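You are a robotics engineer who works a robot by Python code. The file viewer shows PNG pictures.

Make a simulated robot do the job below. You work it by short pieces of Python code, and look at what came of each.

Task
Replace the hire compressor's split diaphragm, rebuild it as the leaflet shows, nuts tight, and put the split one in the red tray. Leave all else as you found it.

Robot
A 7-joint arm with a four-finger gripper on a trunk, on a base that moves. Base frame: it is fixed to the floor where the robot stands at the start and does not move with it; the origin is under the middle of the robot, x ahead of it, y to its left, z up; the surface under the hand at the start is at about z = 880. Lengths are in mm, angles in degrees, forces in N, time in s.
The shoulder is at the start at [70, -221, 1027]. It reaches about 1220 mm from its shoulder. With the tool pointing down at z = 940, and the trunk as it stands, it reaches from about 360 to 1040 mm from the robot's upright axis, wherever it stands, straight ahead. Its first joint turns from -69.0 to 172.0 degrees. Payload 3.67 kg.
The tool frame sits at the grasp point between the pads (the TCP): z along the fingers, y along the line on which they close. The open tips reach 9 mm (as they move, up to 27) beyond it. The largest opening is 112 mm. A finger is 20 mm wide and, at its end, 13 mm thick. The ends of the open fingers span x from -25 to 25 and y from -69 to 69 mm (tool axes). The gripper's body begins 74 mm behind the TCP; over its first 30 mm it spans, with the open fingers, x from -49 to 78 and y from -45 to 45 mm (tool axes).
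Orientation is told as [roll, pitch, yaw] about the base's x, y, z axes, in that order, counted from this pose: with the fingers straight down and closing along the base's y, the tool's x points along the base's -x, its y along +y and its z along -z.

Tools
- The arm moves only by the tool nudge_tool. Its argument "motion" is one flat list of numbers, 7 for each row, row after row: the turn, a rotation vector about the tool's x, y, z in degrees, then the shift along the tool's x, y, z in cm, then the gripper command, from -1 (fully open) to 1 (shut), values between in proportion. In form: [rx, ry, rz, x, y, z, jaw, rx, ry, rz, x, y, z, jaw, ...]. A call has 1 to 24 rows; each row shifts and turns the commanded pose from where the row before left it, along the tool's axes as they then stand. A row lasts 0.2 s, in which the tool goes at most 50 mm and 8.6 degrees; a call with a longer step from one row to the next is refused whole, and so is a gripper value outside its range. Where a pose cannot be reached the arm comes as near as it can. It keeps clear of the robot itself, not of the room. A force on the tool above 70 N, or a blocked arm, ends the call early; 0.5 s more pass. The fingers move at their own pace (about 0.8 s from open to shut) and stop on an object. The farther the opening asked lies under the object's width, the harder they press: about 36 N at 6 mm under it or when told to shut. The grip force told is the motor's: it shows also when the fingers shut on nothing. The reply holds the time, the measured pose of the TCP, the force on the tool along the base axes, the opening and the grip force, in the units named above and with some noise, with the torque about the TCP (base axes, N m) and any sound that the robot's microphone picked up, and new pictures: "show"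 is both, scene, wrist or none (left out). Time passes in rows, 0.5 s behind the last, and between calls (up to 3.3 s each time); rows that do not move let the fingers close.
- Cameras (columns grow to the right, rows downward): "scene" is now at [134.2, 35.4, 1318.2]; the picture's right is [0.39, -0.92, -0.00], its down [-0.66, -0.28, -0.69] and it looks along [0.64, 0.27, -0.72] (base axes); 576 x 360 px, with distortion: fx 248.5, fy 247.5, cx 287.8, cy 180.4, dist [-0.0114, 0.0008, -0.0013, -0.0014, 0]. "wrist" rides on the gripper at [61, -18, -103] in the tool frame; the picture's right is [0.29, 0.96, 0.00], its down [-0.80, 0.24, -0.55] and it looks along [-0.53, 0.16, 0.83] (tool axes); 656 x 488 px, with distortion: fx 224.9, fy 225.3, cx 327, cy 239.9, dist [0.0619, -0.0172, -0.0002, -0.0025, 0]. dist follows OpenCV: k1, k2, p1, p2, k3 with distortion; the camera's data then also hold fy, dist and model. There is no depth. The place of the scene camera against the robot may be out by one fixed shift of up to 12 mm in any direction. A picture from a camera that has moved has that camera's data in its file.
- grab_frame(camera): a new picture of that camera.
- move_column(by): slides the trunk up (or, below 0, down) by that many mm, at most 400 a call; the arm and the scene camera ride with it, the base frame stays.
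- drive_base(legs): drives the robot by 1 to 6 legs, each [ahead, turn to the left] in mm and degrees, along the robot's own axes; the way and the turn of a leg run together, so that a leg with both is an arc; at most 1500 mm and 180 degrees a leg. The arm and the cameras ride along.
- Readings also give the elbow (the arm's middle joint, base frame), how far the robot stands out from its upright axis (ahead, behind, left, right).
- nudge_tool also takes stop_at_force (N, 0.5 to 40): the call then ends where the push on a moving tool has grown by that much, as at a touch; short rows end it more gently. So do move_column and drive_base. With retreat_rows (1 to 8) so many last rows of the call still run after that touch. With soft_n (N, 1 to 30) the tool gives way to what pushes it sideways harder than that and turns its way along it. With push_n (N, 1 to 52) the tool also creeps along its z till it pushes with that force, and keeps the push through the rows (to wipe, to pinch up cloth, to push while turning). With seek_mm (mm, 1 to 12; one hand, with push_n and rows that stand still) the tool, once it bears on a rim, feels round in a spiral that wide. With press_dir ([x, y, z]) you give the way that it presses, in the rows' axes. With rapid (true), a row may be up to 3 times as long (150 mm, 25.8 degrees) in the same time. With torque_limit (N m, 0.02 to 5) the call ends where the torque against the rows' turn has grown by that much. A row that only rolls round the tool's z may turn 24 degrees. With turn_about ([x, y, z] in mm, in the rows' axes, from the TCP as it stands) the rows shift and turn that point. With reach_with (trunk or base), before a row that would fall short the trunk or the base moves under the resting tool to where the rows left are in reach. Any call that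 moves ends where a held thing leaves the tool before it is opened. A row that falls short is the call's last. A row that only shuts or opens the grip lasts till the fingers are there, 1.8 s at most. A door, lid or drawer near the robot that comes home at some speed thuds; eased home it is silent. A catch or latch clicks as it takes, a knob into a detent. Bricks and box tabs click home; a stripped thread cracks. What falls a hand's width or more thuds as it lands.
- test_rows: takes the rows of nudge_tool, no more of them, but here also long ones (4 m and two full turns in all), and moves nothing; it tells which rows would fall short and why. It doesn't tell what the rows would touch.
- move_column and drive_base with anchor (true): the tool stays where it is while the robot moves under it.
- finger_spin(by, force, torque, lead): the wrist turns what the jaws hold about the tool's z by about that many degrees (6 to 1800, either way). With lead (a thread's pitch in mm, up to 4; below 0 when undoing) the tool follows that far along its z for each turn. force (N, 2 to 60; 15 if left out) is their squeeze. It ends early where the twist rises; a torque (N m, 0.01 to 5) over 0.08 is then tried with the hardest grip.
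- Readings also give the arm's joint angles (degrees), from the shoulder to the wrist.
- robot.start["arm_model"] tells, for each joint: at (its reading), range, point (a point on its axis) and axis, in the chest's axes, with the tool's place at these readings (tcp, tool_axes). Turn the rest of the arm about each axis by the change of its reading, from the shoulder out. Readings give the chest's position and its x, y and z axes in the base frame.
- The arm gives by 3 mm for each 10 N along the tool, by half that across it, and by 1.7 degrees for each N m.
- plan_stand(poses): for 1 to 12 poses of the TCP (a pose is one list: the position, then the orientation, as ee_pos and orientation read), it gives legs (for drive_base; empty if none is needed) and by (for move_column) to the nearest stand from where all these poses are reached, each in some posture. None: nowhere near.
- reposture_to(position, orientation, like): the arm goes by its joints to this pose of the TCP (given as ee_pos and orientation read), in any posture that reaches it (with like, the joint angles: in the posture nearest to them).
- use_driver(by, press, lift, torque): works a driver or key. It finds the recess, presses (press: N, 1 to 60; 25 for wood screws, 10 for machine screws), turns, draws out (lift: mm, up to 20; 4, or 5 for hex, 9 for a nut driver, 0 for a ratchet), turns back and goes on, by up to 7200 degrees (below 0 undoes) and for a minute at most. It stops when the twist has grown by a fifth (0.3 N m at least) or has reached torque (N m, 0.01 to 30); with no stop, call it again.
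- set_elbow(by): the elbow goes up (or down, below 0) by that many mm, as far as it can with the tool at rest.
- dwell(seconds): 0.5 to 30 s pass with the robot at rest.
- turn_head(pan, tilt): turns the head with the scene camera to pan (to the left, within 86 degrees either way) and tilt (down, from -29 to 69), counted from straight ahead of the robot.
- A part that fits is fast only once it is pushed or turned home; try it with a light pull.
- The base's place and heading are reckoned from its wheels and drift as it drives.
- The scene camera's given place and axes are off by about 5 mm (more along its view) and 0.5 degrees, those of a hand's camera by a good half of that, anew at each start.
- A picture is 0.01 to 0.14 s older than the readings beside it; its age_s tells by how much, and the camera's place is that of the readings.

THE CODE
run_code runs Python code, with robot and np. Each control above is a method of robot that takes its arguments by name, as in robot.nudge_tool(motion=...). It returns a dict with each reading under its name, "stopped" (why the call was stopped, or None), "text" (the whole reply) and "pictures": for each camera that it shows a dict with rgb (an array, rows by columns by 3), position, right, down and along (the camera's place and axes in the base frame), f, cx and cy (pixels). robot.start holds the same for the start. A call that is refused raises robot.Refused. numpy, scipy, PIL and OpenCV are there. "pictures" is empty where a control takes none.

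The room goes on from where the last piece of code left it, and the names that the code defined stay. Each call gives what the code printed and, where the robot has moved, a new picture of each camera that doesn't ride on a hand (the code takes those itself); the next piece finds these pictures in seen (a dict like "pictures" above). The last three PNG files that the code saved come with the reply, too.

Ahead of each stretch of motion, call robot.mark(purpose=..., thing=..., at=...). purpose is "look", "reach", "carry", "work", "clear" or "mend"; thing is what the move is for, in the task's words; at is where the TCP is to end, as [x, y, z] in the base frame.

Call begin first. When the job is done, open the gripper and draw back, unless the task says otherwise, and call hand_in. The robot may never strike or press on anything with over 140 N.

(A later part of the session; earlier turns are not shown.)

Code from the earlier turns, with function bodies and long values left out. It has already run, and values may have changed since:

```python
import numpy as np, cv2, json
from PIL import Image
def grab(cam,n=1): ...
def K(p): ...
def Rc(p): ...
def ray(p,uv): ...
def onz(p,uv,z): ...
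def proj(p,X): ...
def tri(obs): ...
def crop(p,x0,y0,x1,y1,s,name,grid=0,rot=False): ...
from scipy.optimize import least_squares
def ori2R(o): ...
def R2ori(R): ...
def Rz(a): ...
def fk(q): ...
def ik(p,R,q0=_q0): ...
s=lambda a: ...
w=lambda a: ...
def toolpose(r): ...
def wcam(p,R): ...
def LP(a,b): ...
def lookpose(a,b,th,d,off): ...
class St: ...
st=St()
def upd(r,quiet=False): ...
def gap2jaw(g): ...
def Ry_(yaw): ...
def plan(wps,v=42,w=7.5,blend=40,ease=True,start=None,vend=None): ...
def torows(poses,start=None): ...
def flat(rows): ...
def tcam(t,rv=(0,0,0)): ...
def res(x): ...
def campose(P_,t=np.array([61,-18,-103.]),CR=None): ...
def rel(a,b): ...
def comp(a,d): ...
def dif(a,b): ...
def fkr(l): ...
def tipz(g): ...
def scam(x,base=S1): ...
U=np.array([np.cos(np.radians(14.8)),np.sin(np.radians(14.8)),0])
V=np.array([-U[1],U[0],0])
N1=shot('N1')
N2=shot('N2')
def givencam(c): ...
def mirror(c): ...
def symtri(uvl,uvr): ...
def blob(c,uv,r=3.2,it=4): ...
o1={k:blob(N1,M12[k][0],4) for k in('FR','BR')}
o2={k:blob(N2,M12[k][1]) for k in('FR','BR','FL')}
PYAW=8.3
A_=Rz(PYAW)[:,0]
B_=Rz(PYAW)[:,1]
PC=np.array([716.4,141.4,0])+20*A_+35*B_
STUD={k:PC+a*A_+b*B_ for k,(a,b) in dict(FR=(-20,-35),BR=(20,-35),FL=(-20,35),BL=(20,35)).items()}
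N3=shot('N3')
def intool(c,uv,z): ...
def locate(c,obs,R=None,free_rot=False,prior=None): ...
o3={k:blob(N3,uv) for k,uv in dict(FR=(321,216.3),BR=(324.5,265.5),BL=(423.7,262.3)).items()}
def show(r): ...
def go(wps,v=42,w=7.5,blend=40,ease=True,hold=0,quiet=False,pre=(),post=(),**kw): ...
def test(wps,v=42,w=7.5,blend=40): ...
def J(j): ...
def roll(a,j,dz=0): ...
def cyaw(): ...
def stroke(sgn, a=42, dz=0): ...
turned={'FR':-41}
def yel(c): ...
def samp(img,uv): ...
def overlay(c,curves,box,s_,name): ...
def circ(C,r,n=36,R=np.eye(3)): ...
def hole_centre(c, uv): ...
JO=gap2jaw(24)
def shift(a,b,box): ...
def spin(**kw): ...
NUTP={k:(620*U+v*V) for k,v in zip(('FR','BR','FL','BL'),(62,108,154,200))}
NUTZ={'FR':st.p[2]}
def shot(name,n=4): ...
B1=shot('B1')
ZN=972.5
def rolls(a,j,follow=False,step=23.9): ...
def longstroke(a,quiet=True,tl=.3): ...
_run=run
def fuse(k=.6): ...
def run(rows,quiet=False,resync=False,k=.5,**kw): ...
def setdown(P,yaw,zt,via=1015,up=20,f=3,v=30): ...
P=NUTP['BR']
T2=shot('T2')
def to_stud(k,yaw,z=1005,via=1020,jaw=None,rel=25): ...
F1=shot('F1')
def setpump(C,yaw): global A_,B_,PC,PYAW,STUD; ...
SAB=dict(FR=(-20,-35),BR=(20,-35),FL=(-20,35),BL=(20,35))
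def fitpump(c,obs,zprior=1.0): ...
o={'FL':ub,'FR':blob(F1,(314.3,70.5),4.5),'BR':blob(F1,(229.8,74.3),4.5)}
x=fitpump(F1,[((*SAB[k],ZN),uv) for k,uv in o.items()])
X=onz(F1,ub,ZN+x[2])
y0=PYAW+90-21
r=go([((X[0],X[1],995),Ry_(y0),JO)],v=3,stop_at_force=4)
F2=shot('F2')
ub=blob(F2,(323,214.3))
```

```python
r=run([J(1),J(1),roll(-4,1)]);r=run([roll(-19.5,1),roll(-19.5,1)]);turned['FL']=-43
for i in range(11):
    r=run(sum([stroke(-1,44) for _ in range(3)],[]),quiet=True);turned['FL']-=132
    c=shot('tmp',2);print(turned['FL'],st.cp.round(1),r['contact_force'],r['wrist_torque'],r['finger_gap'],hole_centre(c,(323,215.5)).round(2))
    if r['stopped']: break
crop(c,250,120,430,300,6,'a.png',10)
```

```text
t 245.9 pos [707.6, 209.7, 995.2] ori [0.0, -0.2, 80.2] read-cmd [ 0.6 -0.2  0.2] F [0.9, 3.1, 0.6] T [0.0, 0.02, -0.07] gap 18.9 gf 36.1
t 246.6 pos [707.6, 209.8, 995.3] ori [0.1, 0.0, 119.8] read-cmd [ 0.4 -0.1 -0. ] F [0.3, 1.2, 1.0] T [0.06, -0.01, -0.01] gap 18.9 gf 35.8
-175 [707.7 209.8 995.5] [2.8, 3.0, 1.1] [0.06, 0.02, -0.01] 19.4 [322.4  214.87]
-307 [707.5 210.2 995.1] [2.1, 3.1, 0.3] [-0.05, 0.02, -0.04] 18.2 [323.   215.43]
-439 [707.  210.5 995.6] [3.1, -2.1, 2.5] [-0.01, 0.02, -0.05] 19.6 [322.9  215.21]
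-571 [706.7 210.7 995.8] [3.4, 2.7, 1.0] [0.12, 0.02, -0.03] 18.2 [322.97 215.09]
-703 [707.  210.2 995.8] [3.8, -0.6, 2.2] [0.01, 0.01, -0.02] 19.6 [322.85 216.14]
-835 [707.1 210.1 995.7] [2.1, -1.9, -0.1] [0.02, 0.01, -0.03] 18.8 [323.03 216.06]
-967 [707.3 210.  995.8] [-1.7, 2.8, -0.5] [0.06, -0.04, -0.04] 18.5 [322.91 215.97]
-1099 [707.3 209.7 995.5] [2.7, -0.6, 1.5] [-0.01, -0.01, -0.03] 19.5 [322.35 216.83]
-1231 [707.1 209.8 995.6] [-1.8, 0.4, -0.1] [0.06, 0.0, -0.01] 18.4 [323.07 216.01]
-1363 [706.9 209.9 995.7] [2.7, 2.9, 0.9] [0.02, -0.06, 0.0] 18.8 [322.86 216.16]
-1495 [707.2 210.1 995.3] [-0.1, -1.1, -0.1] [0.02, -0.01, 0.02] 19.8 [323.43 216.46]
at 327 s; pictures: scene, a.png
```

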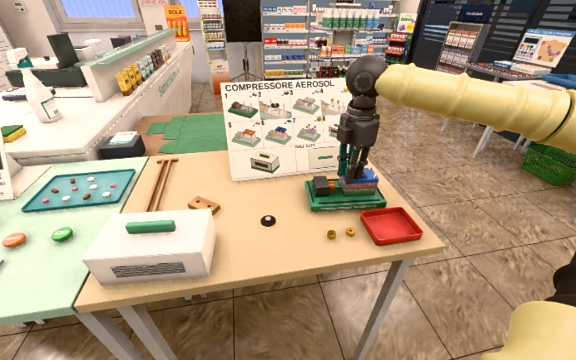

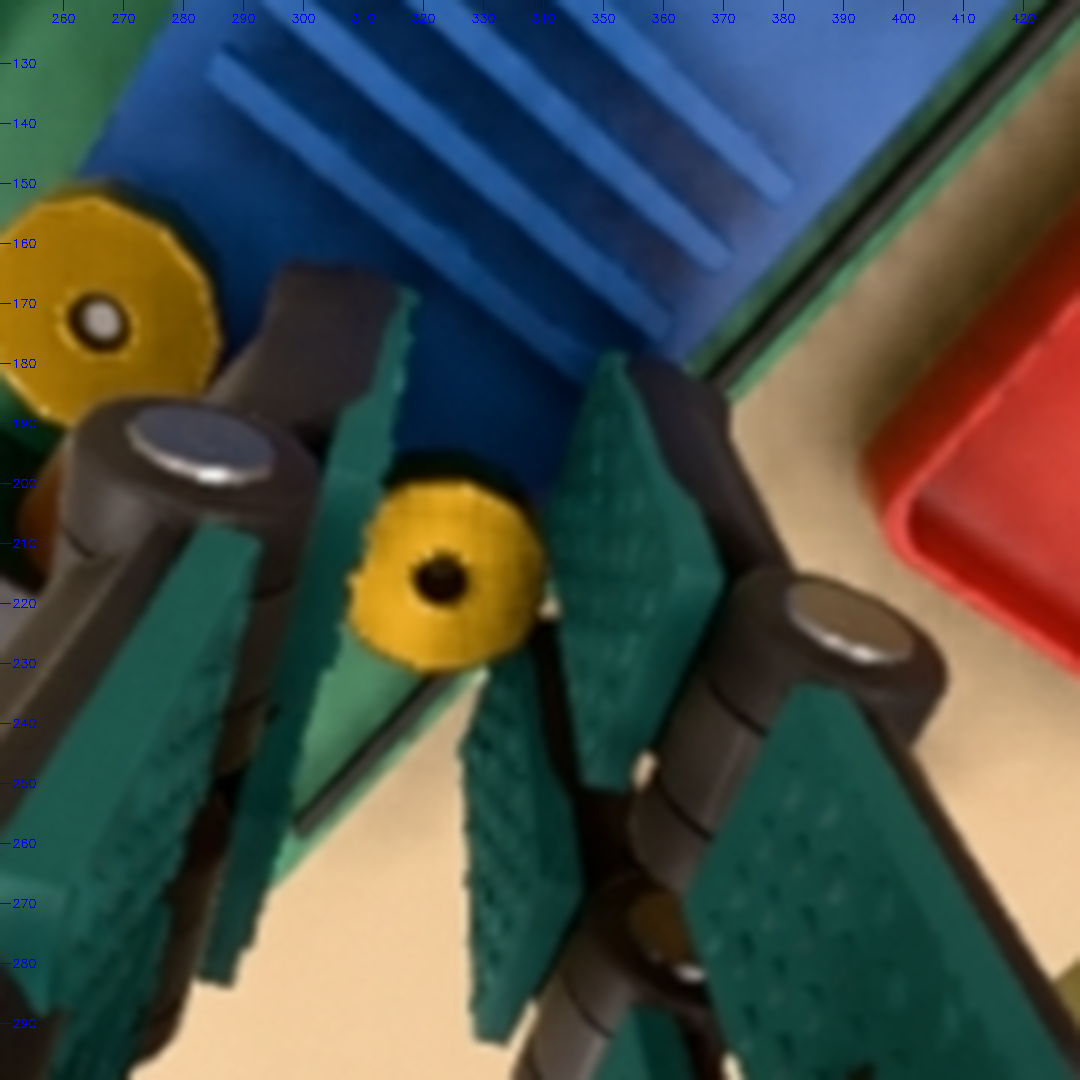

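```python
z0=st.cp[2]
r=go([(st.cp+[0,0,3],None,1)],v=1,ease=False,stop_at_force=4)
print(st.cp[2]-z0)
c=shot('tmp',2);print(hole_centre(c,(323,215.5)))
```

```text
t 328.0 pos [706.8, 209.2, 997.6] ori [0.3, 0.0, 119.7] read-cmd [-0.4 -0.9 -0.7] F [0.2, 1.1, -0.9] T [0.03, 0.02, 0.01] gap 19.8 gf 35.7
2.6012099928344696
[323.35820896 216.43283582]
at 328 s; pictures: scene
```

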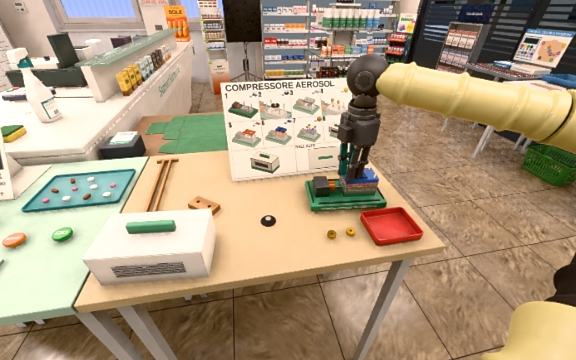

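```python
P=NUTP['FL'];robot.mark(purpose='carry',thing='front left nut',at=[P[0],P[1],911])
r=setdown(P,104.8,911,via=1010);NUTZ['FL']=st.cp[2];print(st.cp)
T3=shot('T3')
robot.mark(purpose='reach',thing='back left nut',at=(STUD['BL']+[0,0,995]).tolist())
r=to_stud('BL',30);print(r['joint angles'])
G1=shot('G1')
overlay(G1,[(circ(STUD[k]+[0,0,ZN],3),(255,0,0)) for k in STUD],(160,60,440,280),5,'a.png')
print({k:proj(G1,STUD[k]+[0,0,ZN])[0].round(1) for k in STUD})
crop(T3,200,0,500,320,3,'b.png',20)
```

```text
t 330.7 pos [560.1, 306.9, 918.5] ori [0.0, 0.2, 104.9] read-cmd [ 0.  -0.4  1.5] F [-0.5, -0.1, -0.2] T [-0.03, 0.02, 0.0] gap 19.8 gf 36.0
t 332.4 pos [558.4, 305.6, 909.3] ori [-0.1, 0.3, 104.9] read-cmd [-1.7 -1.6 -0. ] F [-0.6, 0.4, 1.6] T [0.03, 0.01, 0.02] gap 19.8 gf 35.4 stopped in row 6: the force on the tool changed by as much as was asked; the commanded pose now lies on the row's line, as far along as the tool got
[559.16931288 306.81056035 909.40635932]
t 336.0 pos [746.2, 214.6, 1006.4] ori [-0.1, -0.2, 30.4] read-cmd [-0.2 -0.3  1.4] F [0.5, -0.2, -0.6] T [0.02, 0.0, 0.01] gap 31.4 gf 0.2
[154.4, 68.7, 37.3, 114.3, -68.7, -90.9, 33.0]
{'FR': array([259.7,  56.2]), 'BR': array([222.7, 130.4]), 'FL': array([366.2, 158.2]), 'BL': array([323.2, 206.6])}
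at 336 s; pictures: scene, a.png, b.png
```

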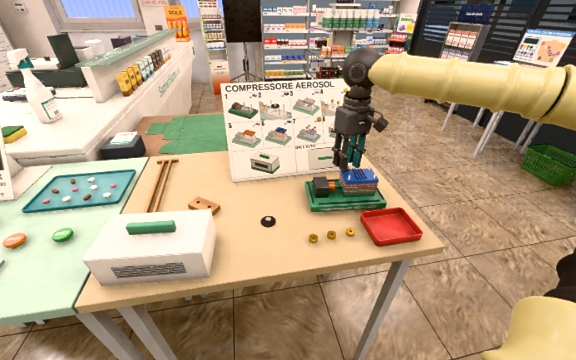

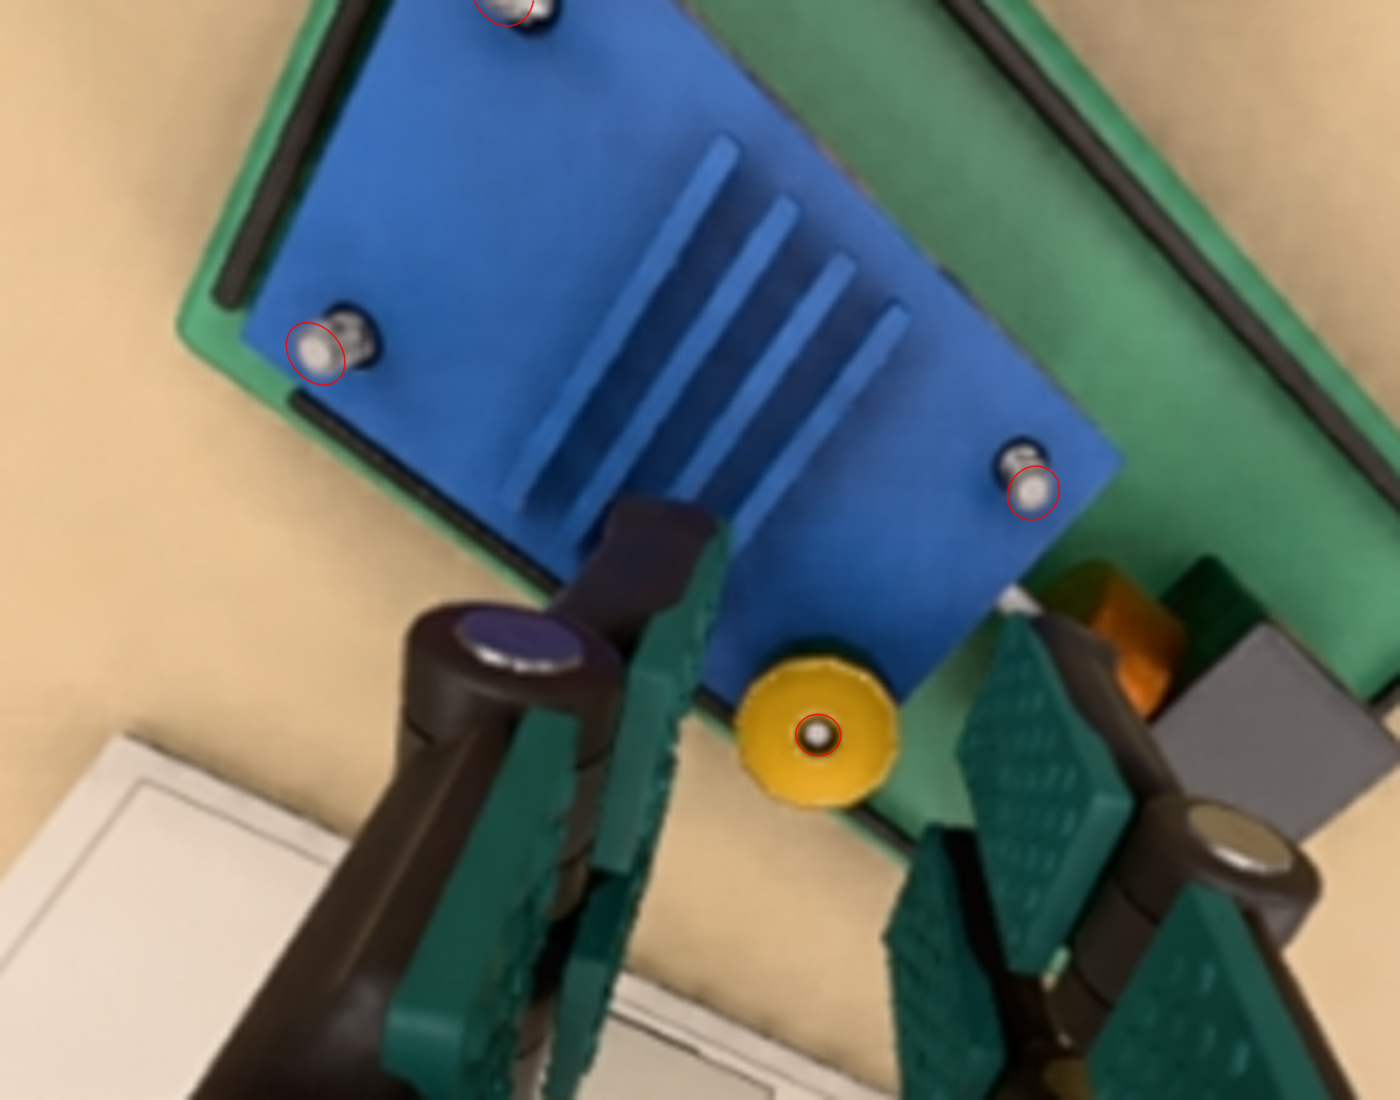

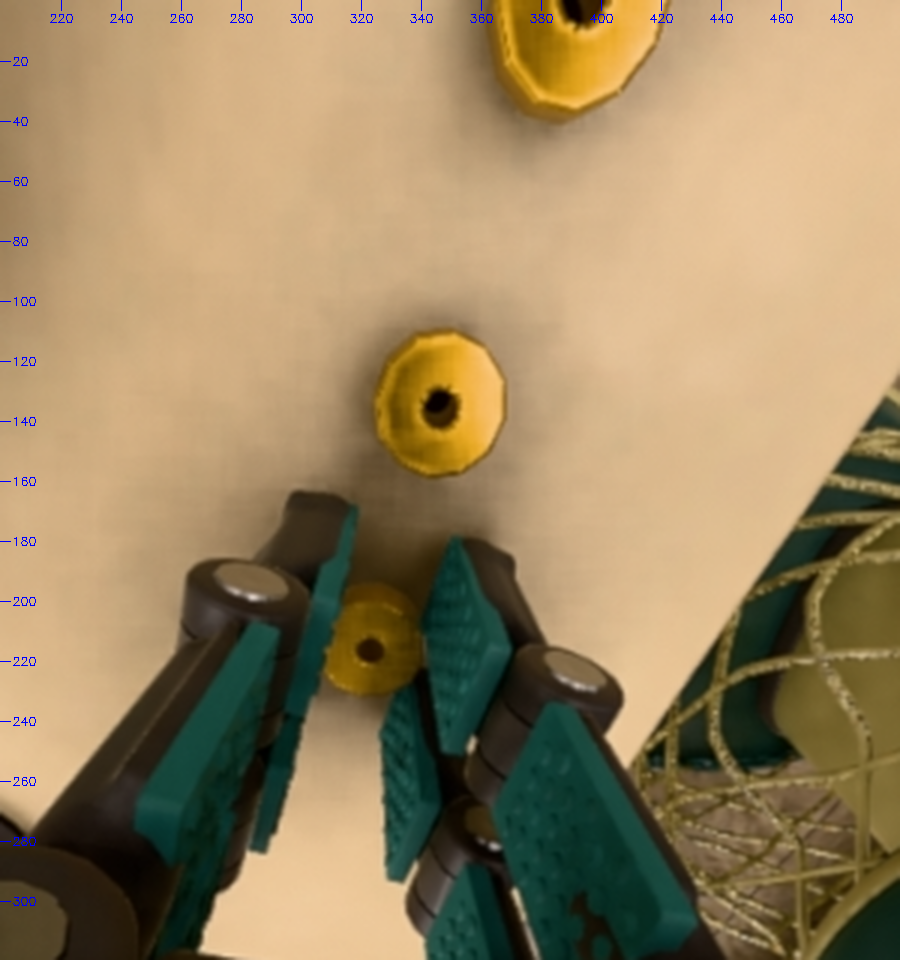

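```python
def studobs(c,keys,r=None):
    o={}
    for k in keys:
        uv=proj(c,STUD[k]+[0,0,ZN])[0];sc=np.linalg.norm(proj(c,STUD[k]+[0,0,ZN]+c['right']*2.2)[0]-uv);o[k]=blob(c,uv,min(4.8,max(2.8,sc)))
    return o
o=studobs(G1,STUD);print(o)
x=fitpump(G1,[((*SAB[k],ZN),uv) for k,uv in o.items()]);setpump(x[:2],x[3]);st.cp[2]-=x[2]
X=onz(G1,o['BL'],ZN+x[2])
robot.mark(purpose='work',thing='back left nut (undo)',at=[X[0],X[1],1000])
r=go([((X[0],X[1],994.5),Ry_(30),JO)],v=4,post=[J(1),J(1),roll(-4,1)])
r=run(rolls(-156,1,True),torque_limit=.3);turned['BL']=-160
for i in range(5):
    r=longstroke(-268)
    if r['stopped']: break
    turned['BL']-=268
    print(hole_centre(shot('tmp',2),(323,214.5)).round(2))
r=go([(st.cp+[0,0,3],None,1)],v=1,ease=False,stop_at_force=4)
c=shot('tmp',2);uvn=hole_centre(c,(323,214.5));print(uvn,turned)
```

```text
{'FR': array([259.44578313,  55.64742218]), 'BR': array([222.25228841, 130.43430503]), 'FL': array([366.06322506, 157.72839327]), 'BL': array([322.96872357, 206.22659454])}
pump [7.3113e+02 1.7734e+02 5.0000e-02 7.6600e+00] was [731.17 177.54] 7.56 res [-0.17  0.14  0.09 -0.28  0.01  0.04  0.13  0.1 ]
t 338.3 pos [746.8, 214.3, 995.6] ori [0.1, -0.1, 33.8] read-cmd [ 0.5 -0.3  1.1] F [-2.1, 2.1, 0.1] T [-0.01, -0.01, -0.09] gap 18.9 gf 36.7
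t 340.2 pos [746.7, 214.3, 995.9] ori [0.0, -0.1, -169.8] read-cmd [ 0.2 -0.2  0.8] F [-3.5, 0.2, -0.6] T [-0.02, -0.03, -0.01] gap 18.9 gf 35.4
t 346.9 pos [746.8, 214.3, 995.7] ori [0.2, 0.0, -169.7] read-cmd [ 0.2 -0.2  0.2] F [-3.4, 2.9, 0.0] T [0.04, -0.05, -0.02] gap 18.8 gf 35.8
[322.57 215.04]
t 353.8 pos [747.2, 214.9, 996.3] ori [-0.1, -0.1, -169.7] read-cmd [ 1.4  0.1 -0.3] F [-2.4, 0.3, -1.6] T [-0.05, 0.0, -0.06] gap 18.8 gf 35.6
[322.5 214. ]
t 360.5 pos [746.8, 214.2, 998.3] ori [-0.1, 0.1, -169.7] read-cmd [ 0.7 -0.6  0.8] F [0.4, 3.2, -1.1] T [-0.01, 0.0, -0.04] gap 18.9 gf 35.8
[322.7 213.3]
t 367.4 pos [746.9, 214.9, 1000.0] ori [-0.1, 0.1, -169.6] read-cmd [ 0.5 -0.3  1.2] F [1.0, 2.2, -0.9] T [-0.03, -0.03, -0.01] gap 18.7 gf 35.7
[322.82 212.82]
t 373.9 pos [746.2, 215.4, 1001.8] ori [0.0, 0.3, -169.8] read-cmd [-0.4  0.4  1.6] F [1.4, 2.1, -0.1] T [0.1, -0.03, -0.01] gap 18.6 gf 35.7
[322.73 212.28]
t 375.0 pos [746.1, 213.7, 1004.3] ori [0.1, 0.2, -170.2] read-cmd [-0.3 -1.1  0.3] F [-0.8, 0.2, -1.2] T [0.07, 0.04, 0.01] gap 18.6 gf 35.6
[322.75 212.65] {'FR': -1931, 'BR': -1844, 'FL': -1495, 'BL': -1500}
at 375 s; pictures: scene
```

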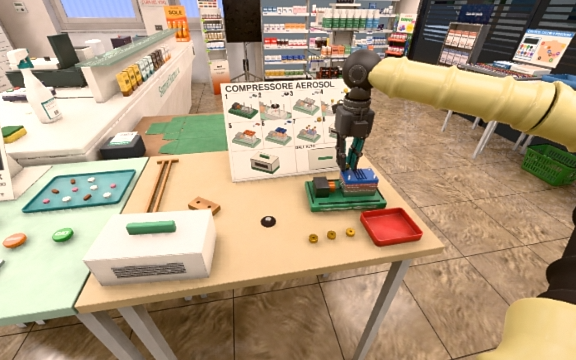

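```python
P=NUTP['BL'];robot.mark(purpose='carry',thing='back left nut',at=[P[0],P[1],915])
r=setdown(P,104.8,915,via=1010);NUTZ['BL']=st.cp[2];print(st.cp)
T4=shot('T4')
robot.mark(purpose='reach',thing='blue head',at=[PC[0],PC[1],978])
p=st.cp.copy();YG=PYAW+90
r=go([((p[0],p[1],1020),None,gap2jaw(30)),(PC+[0,0,1025],Ry_(YG),gap2jaw(72)),(PC+[0,0,1003],Ry_(YG))],v=35,blend=25,pre=[J(gap2jaw(26))])
HD1=shot('HD1');crop(HD1,200,80,460,320,6,'a.png',10)
```

```text
t 378.8 pos [548.2, 350.3, 921.0] ori [-0.2, 0.5, 104.9] read-cmd [-0.1 -1.4 -0. ] F [0.3, 0.2, -0.4] T [-0.01, 0.05, 0.01] gap 18.6 gf 35.6
t 380.2 pos [550.1, 350.3, 916.2] ori [-0.2, 0.3, 104.9] read-cmd [ 1.9 -1.2 -0. ] F [0.2, -1.0, 1.5] T [0.01, 0.0, -0.01] gap 18.6 gf 35.7 stopped in row 4: the force on the tool changed by as much as was asked; the commanded pose now lies on the row's line, as far along as the tool got
[548.89066353 351.16786229 916.33275699]
t 383.5 pos [730.4, 177.9, 1003.0] ori [-0.2, 0.3, 98.1] read-cmd [-0.7  0.6  0. ] F [0.5, 0.2, 0.2] T [0.0, -0.02, -0.01] gap 72.4 gf 0.0
at 383 s; pictures: scene, a.png
```

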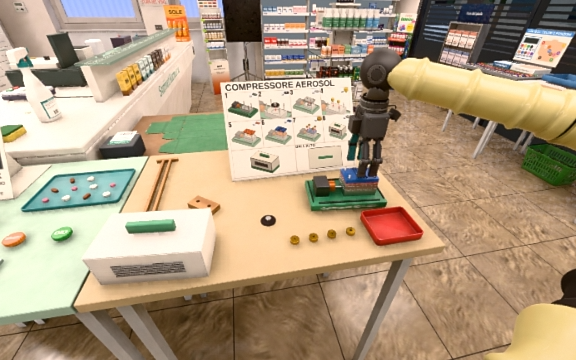

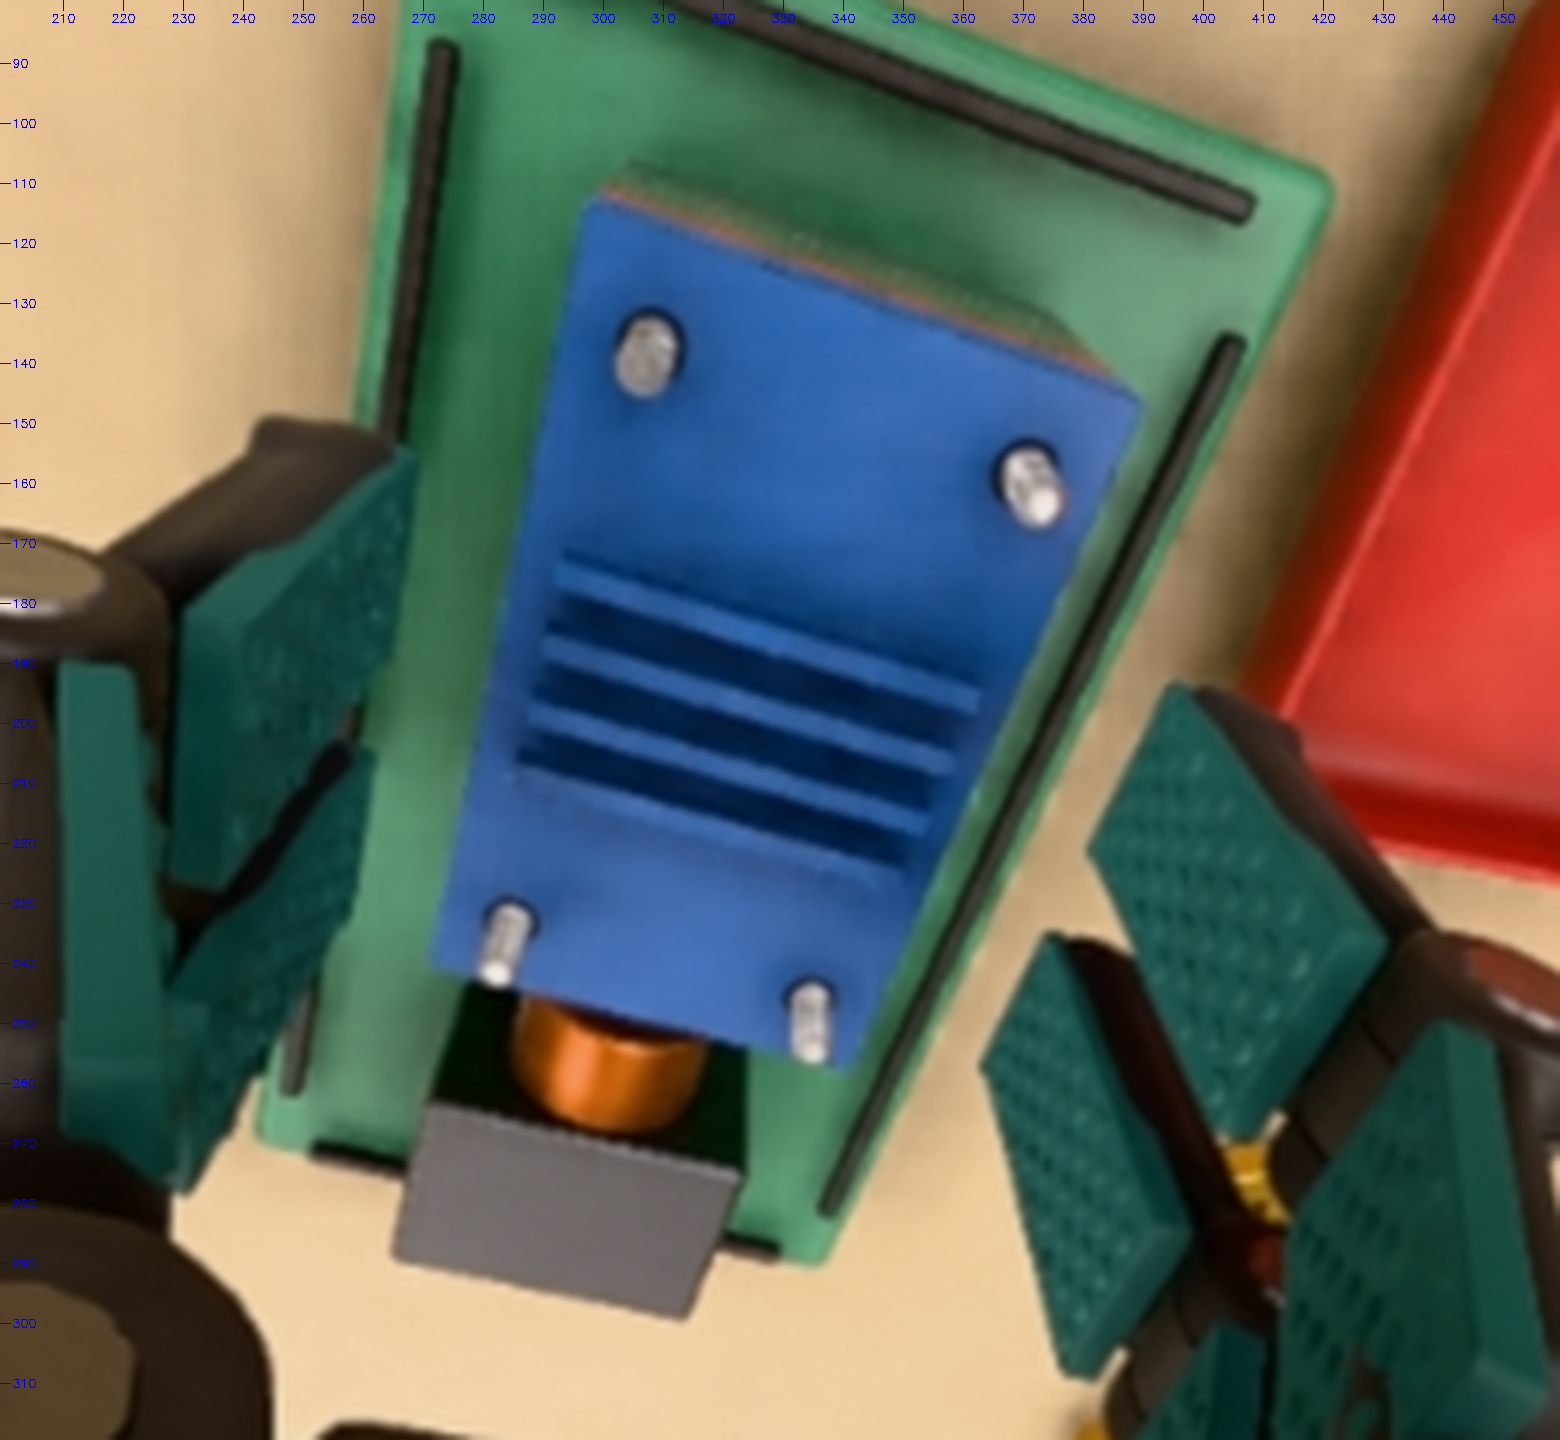

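```python
def topump(c,x):
    """camera expressed in the pump frame (a,b,z with stud tops at ZN)"""
    R=Rz(-x[3]);d=dict(c);d['position']=R@(c['position']-[x[0],x[1],x[2]])
    for k in('right','down','along'): d[k]=R@c[k]
    d['tool']=(R@(c['tool'][0]-[x[0],x[1],x[2]]),R@c['tool'][1]);return d
oH=dict(BR=(306.8,141.2),FR=(373.2,163.2),BL=(282.3,241.5),FL=(334.8,254.3))
PF={}
def reg(name,c,o):
    print(name,end=' ');x=fitpump(c,[((*SAB[k],ZN),np.array(uv)) for k,uv in o.items()],zprior=3);PF[name]=topump(c,x);return x
xH=reg('HD1',HD1,oH)
N1['tool']=N1['tool']
reg('N1',N1,o1);reg('N2',N2,o2);reg('N3',N3,o3);reg('B1',B1,{'BR':(323.39,205.02),'BL':(325.14,282.83)})
reg('F1',F1,{'FL':(323.57,205.94),'FR':(314.32,69.31),'BR':(229.72,74.2)});reg('G1',G1,o)
def T3d(L):
    X,e=tri([(PF[n],np.array(uv)) for n,uv in L]);return X.round(2),np.array(e).tolist()
print('headFR',T3d([('N1',(146.7,71.8)),('HD1',(390,146.2)),('F1',(332,43.7)),('B1',(397,183.3))]))
print('headBR',T3d([('HD1',(296.8,112.8)),('F1',(215.3,51.3)),('B1',(310.5,183.5)),('G1',(207.7,127.3))]))
print('headFL',T3d([('HD1',(341.5,257.6)),('G1',(385,151.5))]))
print('holeBR',T3d([('HD1',(307.8,137.5)),('F1',(237.7,75.3)),('G1',(229,126.6))]))
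print('holeFL',T3d([('HD1',(334.7,246.6)),('G1',(363.8,152.5))]))
print('gaskFR',T3d([('N1',(160.5,72.8)),('N2',(320,172)),('N3',(306,187.3)),('B1',(391,176))]))
print('gaskFL',T3d([('N1',(284.6,144.7)),('N2',(423,204.8))]))
print('pumpbFR',T3d([('N1',(191,75.5)),('N2',(321,158.6)),('N3',(310.6,169)),('B1',(381,161))]))
print('pumpbFL',T3d([('N1',(290.8,135)),('N2',(407.5,185.5)),('N3',(418.7,163.5))]))
```

```text
HD1 pump [731.67 177.02  -1.02   7.43] was [731.13 177.34] 7.66 res [-0.04 -0.24 -0.2   0.19  0.14 -0.21  0.15  0.3 ]
N1 pump [ 7.3231e+02  1.7817e+02 -3.6000e-01  7.8700e+00] was [731.13 177.34] 7.66 res [ 0.02 -0.01 -0.02  0.01]
N2 pump [730.86 178.71   0.83   8.39] was [731.13 177.34] 7.66 res [-0.14 -0.18  0.21  0.03 -0.04  0.16]
N3 pump [7.3066e+02 1.7881e+02 2.7000e-01 8.0500e+00] was [731.13 177.34] 7.66 res [-0.13 -0.12  0.23  0.03 -0.07  0.11]
B1 pump [7.3170e+02 1.7758e+02 4.4000e-01 7.5700e+00] was [731.13 177.34] 7.66 res [-0.    0.01  0.01 -0.01]
F1 pump [731.15 177.53   1.11   7.55] was [731.13 177.34] 7.66 res [ 0.18  0.14 -0.31  0.1   0.18 -0.21]
G1 pump [7.3113e+02 1.7734e+02 5.0000e-02 7.6600e+00] was [731.13 177.34] 7.66 res [-0.17  0.14  0.09 -0.27  0.01  0.04  0.13  0.1 ]
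headFR (array([-28.93, -44.85, 961.17]), [[-0.2, -0.7], [0.1, 0.6], [-0.4, -0.4], [-0.5, -0.0]])
headBR (array([ 29.  , -44.85, 959.39]), [[0.6, 0.3], [-0.5, -0.6], [-0.4, -0.0], [0.4, 0.1]])
headFL (array([-29.17,  44.7 , 960.79]), [[-0.2, 0.1], [0.0, -0.3]])
holeBR (array([ 19.96, -35.05, 961.76]), [[0.4, -0.1], [-0.3, -0.4], [0.4, 0.5]])
holeFL (array([-20.24,  34.82, 962.  ]), [[0.2, -0.1], [-0.0, 0.4]])
gaskFR (array([-28.85, -44.98, 946.3 ]), [[0.1, -0.2], [-0.6, 0.1], [0.7, 0.1], [0.3, -0.0]])
gaskFL (array([-28.27,  45.31, 948.06]), [[-0.3, 0.5], [0.3, -0.5]])
pumpbFR (array([-29.18, -44.66, 905.57]), [[-0.2, -0.0], [-0.1, -0.5], [0.1, 0.2], [-0.3, 0.3]])
pumpbFL (array([-28.79,  44.71, 905.69]), [[-0.1, 0.3], [0.3, -0.1], [-0.2, -0.1]])
at 383 s; pictures: none, as the robot has not moved
```

```python
def unwarp(c,O,e1,e2,r1,r2,s_=8):
    u=np.arange(r1[0],r1[1],1/s_);v=np.arange(r2[1],r2[0],-1/s_);uu,vv=np.meshgrid(u,v)
    X=np.array(O)+uu.reshape(-1,1)*np.array(e1)+vv.reshape(-1,1)*np.array(e2);uv=proj(c,X).reshape(*uu.shape,2).astype(np.float32)
    return cv2.remap(c['rgb'],uv[...,0],uv[...,1],cv2.INTER_CUBIC)
ims=[unwarp(PF['N3'],(-29,0,0),(0,-1,0),(0,0,1),(-45,45),(900,970)),unwarp(PF['B1'],(0,-45,0),(1,0,0),(0,0,1),(-35,35),(900,970))]
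im=np.hstack(ims).copy()
for z in range(905,970,5):
    y=int((970-z)*8);cv2.line(im,(700,y),(740,y),(255,255,255),1);cv2.putText(im,str(z),(745,y+4),0,.45,(255,255,255),1)
Image.fromarray(im).save('a.png')
for im_,sl in((ims[0],slice(500,680)),(ims[1],slice(260,400))):
    pr=im_[:,sl].astype(float).mean(1);zz=970-np.arange(len(pr))/8
    print([(z,tuple(p.round().astype(int).tolist())) for z,p in zip(zz[::8],pr[::8]) if 925<z<966])
```

```text
[(np.float64(965.0), (48, 58, 52)), (np.float64(964.0), (45, 57, 59)), (np.float64(963.0), (41, 57, 68)), (np.float64(962.0), (37, 57, 77)), (np.float64(961.0), (31, 56, 86)), (np.float64(960.0), (23, 55, 90)), (np.float64(959.0), (19, 54, 94)), (np.float64(958.0), (18, 56, 98)), (np.float64(957.0), (17, 56, 99)), (np.float64(956.0), (15, 55, 98)), (np.float64(955.0), (15, 53, 96)), (np.float64(954.0), (18, 50, 92)), (np.float64(953.0), (26, 49, 87)), (np.float64(952.0), (41, 50, 82)), (np.float64(951.0), (63, 53, 76)), (np.float64(950.0), (88, 58, 69)), (np.float64(949.0), (109, 64, 61)), (np.float64(948.0), (121, 68, 54)), (np.float64(947.0), (124, 73, 51)), (np.float64(946.0), (119, 77, 51)), (np.float64(945.0), (104, 78, 50)), (np.float64(944.0), (86, 76, 48)), (np.float64(943.0), (70, 75, 47)), (np.float64(942.0), (62, 77, 49)), (np.float64(941.0), (60, 83, 55)), (np.float64(940.0), (62, 89, 61)), (np.float64(939.0), (63, 92, 65)), (np.float64(938.0), (61, 93, 64)), (np.float64(937.0), (57, 92, 63)), (np.float64(936.0), (55, 92, 62)), (np.float64(935.0), (53, 92, 62)), (np.float64(934.0), (52, 92, 62)), (np.float64(933.0), (51, 93, 62)), (np.float64(932.0), (50, 93, 62)), (np.float64(931.0), (50, 93, 62)), (np.float64(930.0), (49, 92, 62)), (np.float64(929.0), (49, 92, 63)), (np.float64(928.0), (48, 92, 63)), (np.float64(927.0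), (48, 92, 64)), (np.float64(926.0), (51, 95, 67))]
[(np.float64(965.0), (8, 50, 94)), (np.float64(964.0), (7, 49, 94)), (np.float64(963.0), (10, 51, 97)), (np.float64(962.0), (15, 55, 102)), (np.float64(961.0), (24, 62, 110)), (np.float64(960.0), (31, 69, 117)), (np.float64(959.0), (36, 72, 121)), (np.float64(958.0), (35, 71, 120)), (np.float64(957.0), (35, 70, 119)), (np.float64(956.0), (35, 70, 118)), (np.float64(955.0), (37, 68, 116)), (np.float64(954.0), (38, 67, 113)), (np.float64(953.0), (47, 65, 107)), (np.float64(952.0), (58, 65, 102)), (np.float64(951.0), (78, 68, 94)), (np.float64(950.0), (97, 72, 88)), (np.float64(949.0), (118, 77, 80)), (np.float64(948.0), (131, 81, 73)), (np.float64(947.0), (137, 83, 67)), (np.float64(946.0), (136, 86, 63)), (np.float64(945.0), (127, 86, 61)), (np.float64(944.0), (114, 85, 58)), (np.float64(943.0), (101, 83, 55)), (np.float64(942.0), (89, 84, 55)), (np.float64(941.0), (83, 86, 56)), (np.float64(940.0), (79, 88, 58)), (np.float64(939.0), (76, 89, 59)), (np.float64(938.0), (75, 90, 60)), (np.float64(937.0), (73, 91, 61)), (np.float64(936.0), (72, 91, 61)), (np.float64(935.0), (71, 91, 61)), (np.float64(934.0), (71, 91, 61)), (np.float64(933.0), (70, 91, 62)), (np.float64(932.0), (70, 91, 62)), (np.float64(931.0), (69, 91, 63)), (np.float64(930.0), (69, 91, 64)), (np.float64(929.0), (70, 91, 65)), (np.float64(928.0), (70, 92, 67)), (np.float64(927.0), (74, 96, 72)), (np.float64(926.0), (80, 103, 79))]
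at 383 s; pictures: a.png
```

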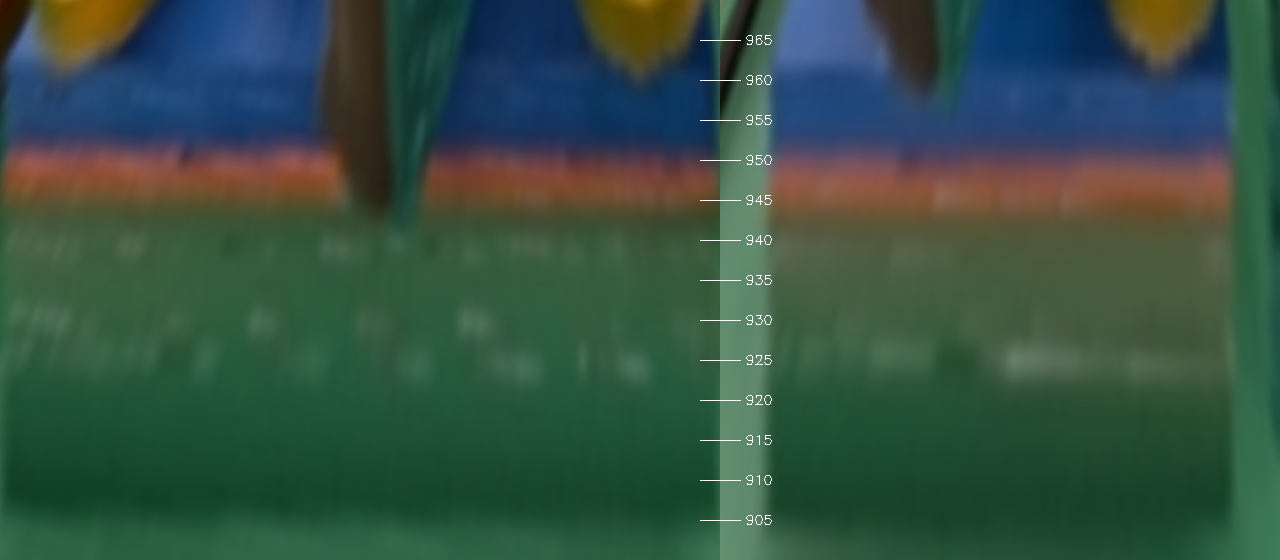

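```python
setpump(xH[:2],7.55);st.cp[2]-=xH[2];YG=PYAW+90
r=go([(PC+[0,0,979.5],Ry_(YG),gap2jaw(68))],v=10,post=[J(gap2jaw(50)),J(gap2jaw(50)),J(gap2jaw(50))])
HD2=shot('HD2');crop(HD2,200,80,460,320,5,'a.png',10)
robot.mark(purpose='carry',thing='blue head',at=(815*U+305*V+[0,0,909]).tolist())
r=go([(st.cp+[0,0,30],None)],v=5,ease=False,stop_at_force=8)
HD3=shot('HD3');crop(HD3,200,60,460,320,5,'b.png',10)
```

```text
t 385.7 pos [732.7, 175.2, 980.1] ori [-0.1, 0.2, 97.7] read-cmd [ 1.  -1.8  0.6] F [-0.6, 1.1, 1.3] T [-0.03, -0.03, 0.01] gap 57.8 gf 36.3 mean force: [-0.56, 0.82, 0.62]
t 387.3 pos [732.2, 176.7, 1010.6] ori [-0.1, 0.1, 97.7] read-cmd [0.2 0.4 1. ] F [0.3, -0.4, -0.7] T [0.02, -0.01, 0.02] gap 57.8 gf 36.2
at 387 s; pictures: scene, a.png, b.png
```

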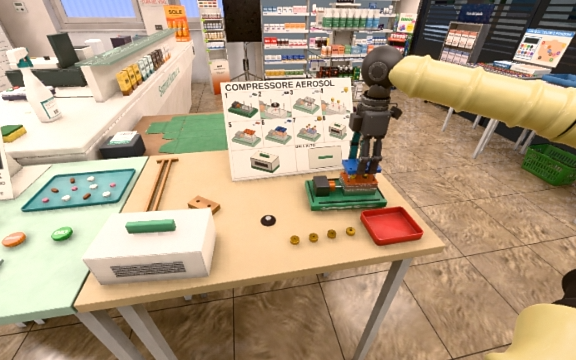

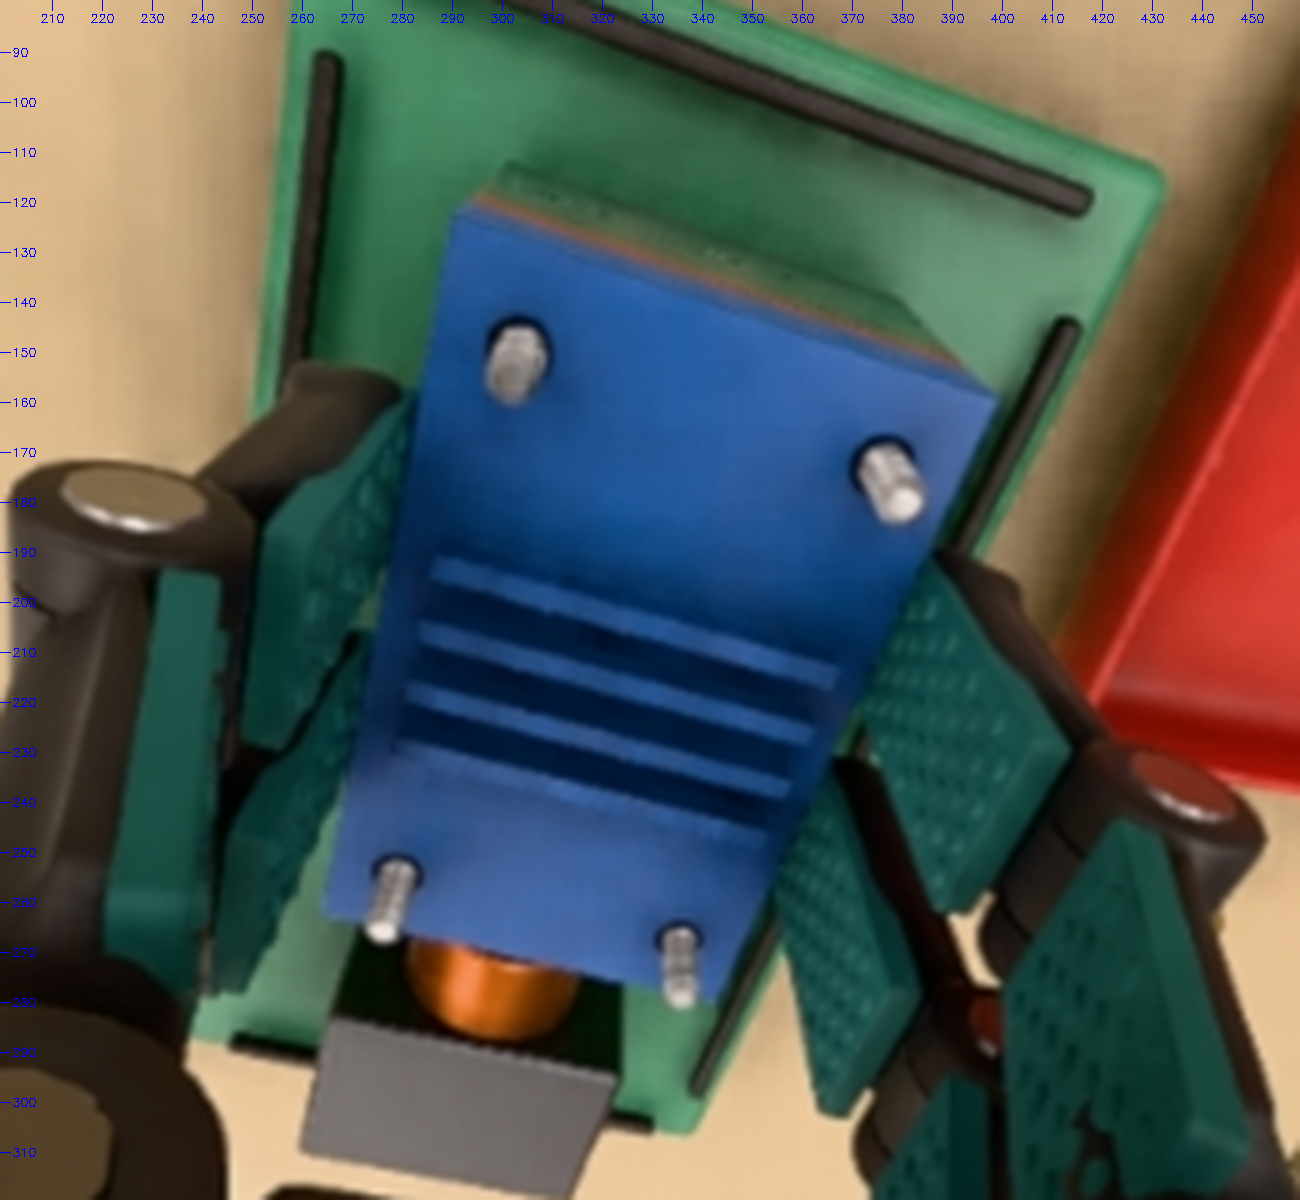

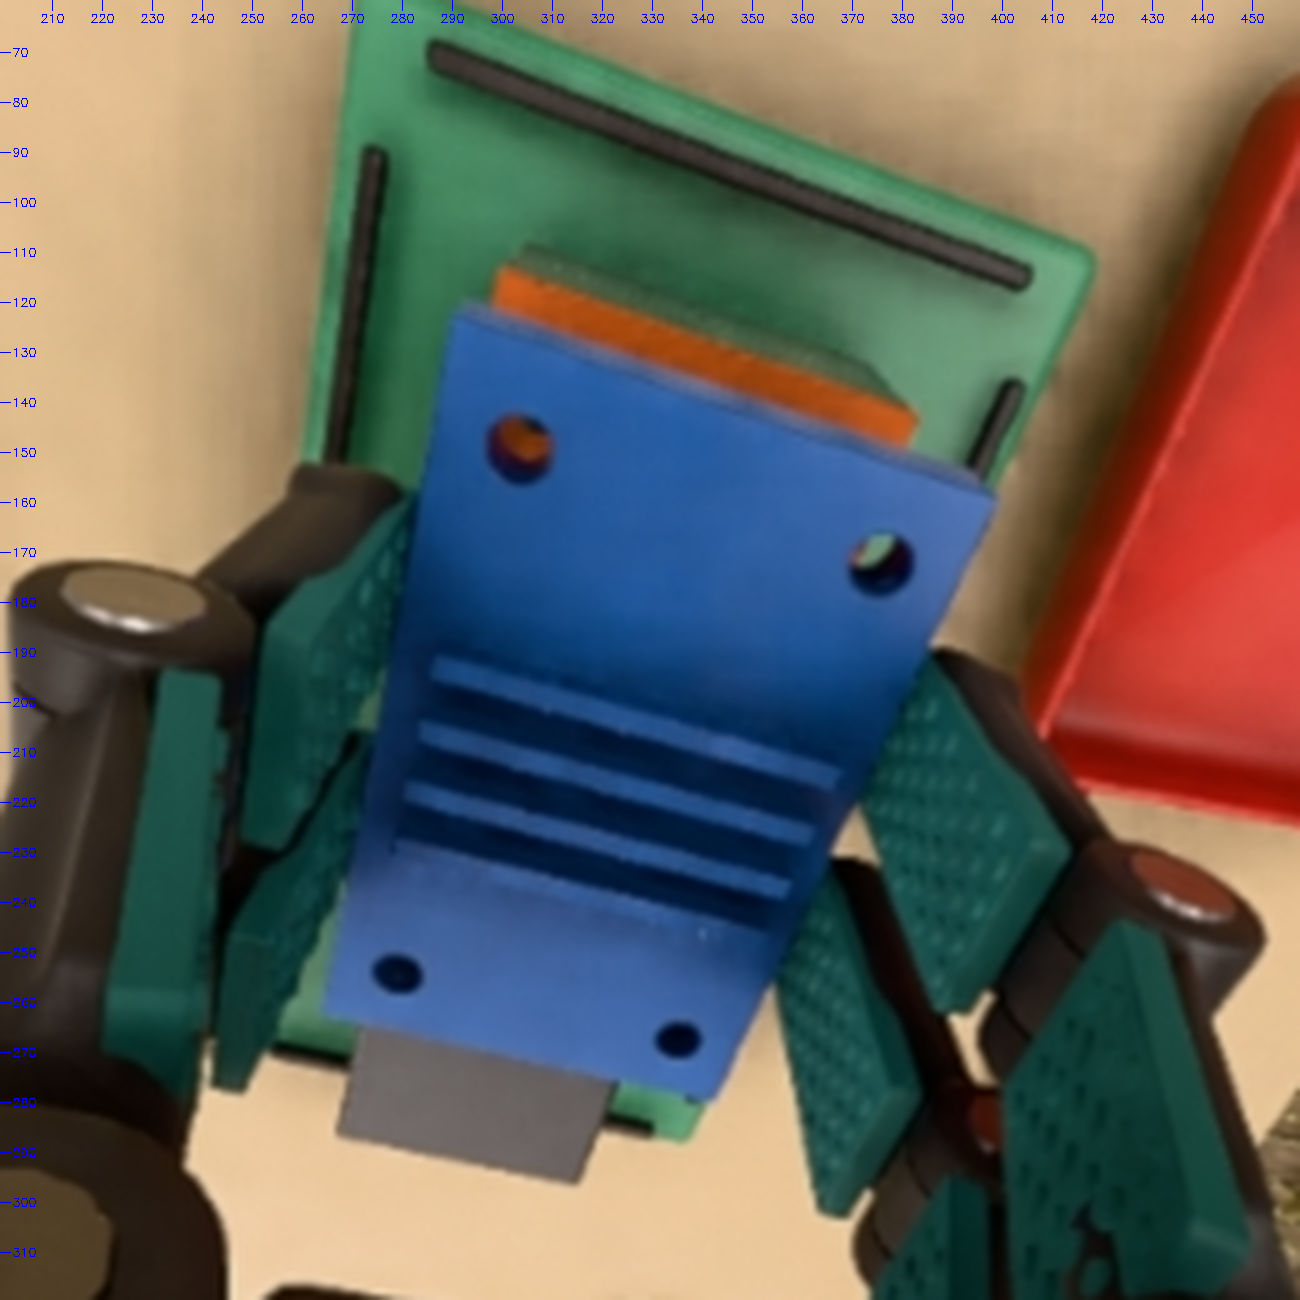

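```python
uvf=lambda X:(round(float(X@U)),round(float(X@V)))
print('block',[uvf(onz(N1,w(q),897)) for q in[(1026,520),(1091,510),(1093,585),(1033,600)]],'holes',[onz(N1,w(q),897).round(1) for q in[(1059,541),(1061,577)]])
print('leaf',[uvf(onz(N1,w(q),881)) for q in[(327,445),(725,560)]],'dia',uvf(onz(N1,w((953,362)),883)),onz(N1,w((953,362)),883),'base',[uvf(onz(N1,w(q),906)) for q in[(775,310),(668,479)]])
SPOT={'head':808*U+300*V,'gasket':612*U+305*V,'plate':808*U+195*V}
print(SPOT)
P=SPOT['head']
r=setdown(P,YG,910.5,via=1015,up=6,f=3);print(st.cp)
HD4=shot('HD4');crop(HD4,0,0,656,400,2,'a.png',20)
```

```text
block [(770, 358), (748, 389), (799, 449), (827, 423)] holes [array([649.9, 577.6, 897. ]), array([667. , 612.5, 897. ])]
leaf [(896, -90), (892, 195)] dia (702, 246) [615.70828474 417.05955155 883.        ] base [(711, 128), (824, 117)]
{'head': array([704.55957061, 496.44718899,   0.        ]), 'gasket': array([513.78495766, 451.21393738,   0.        ]), 'plate': array([731.38137519, 394.93073319,   0.        ])}
t 391.0 pos [703.9, 496.1, 914.5] ori [-0.1, 0.2, 97.7] read-cmd [-0.7 -0.3 -2. ] F [0.6, 0.2, -1.1] T [0.03, -0.05, -0.01] gap 57.8 gf 35.7
t 392.5 pos [704.7, 496.8, 908.6] ori [-0.1, 0.1, 97.7] read-cmd [0.2 0.4 0. ] F [0.6, 0.0, 0.9] T [-0.02, -0.04, 0.03] gap 57.8 gf 35.9 stopped in row 5: the force on the tool changed by as much as was asked; the commanded pose now lies on the row's line, as far along as the tool got
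[704.39914983 496.66284432 908.91649581]
at 392 s; pictures: scene, a.png
```

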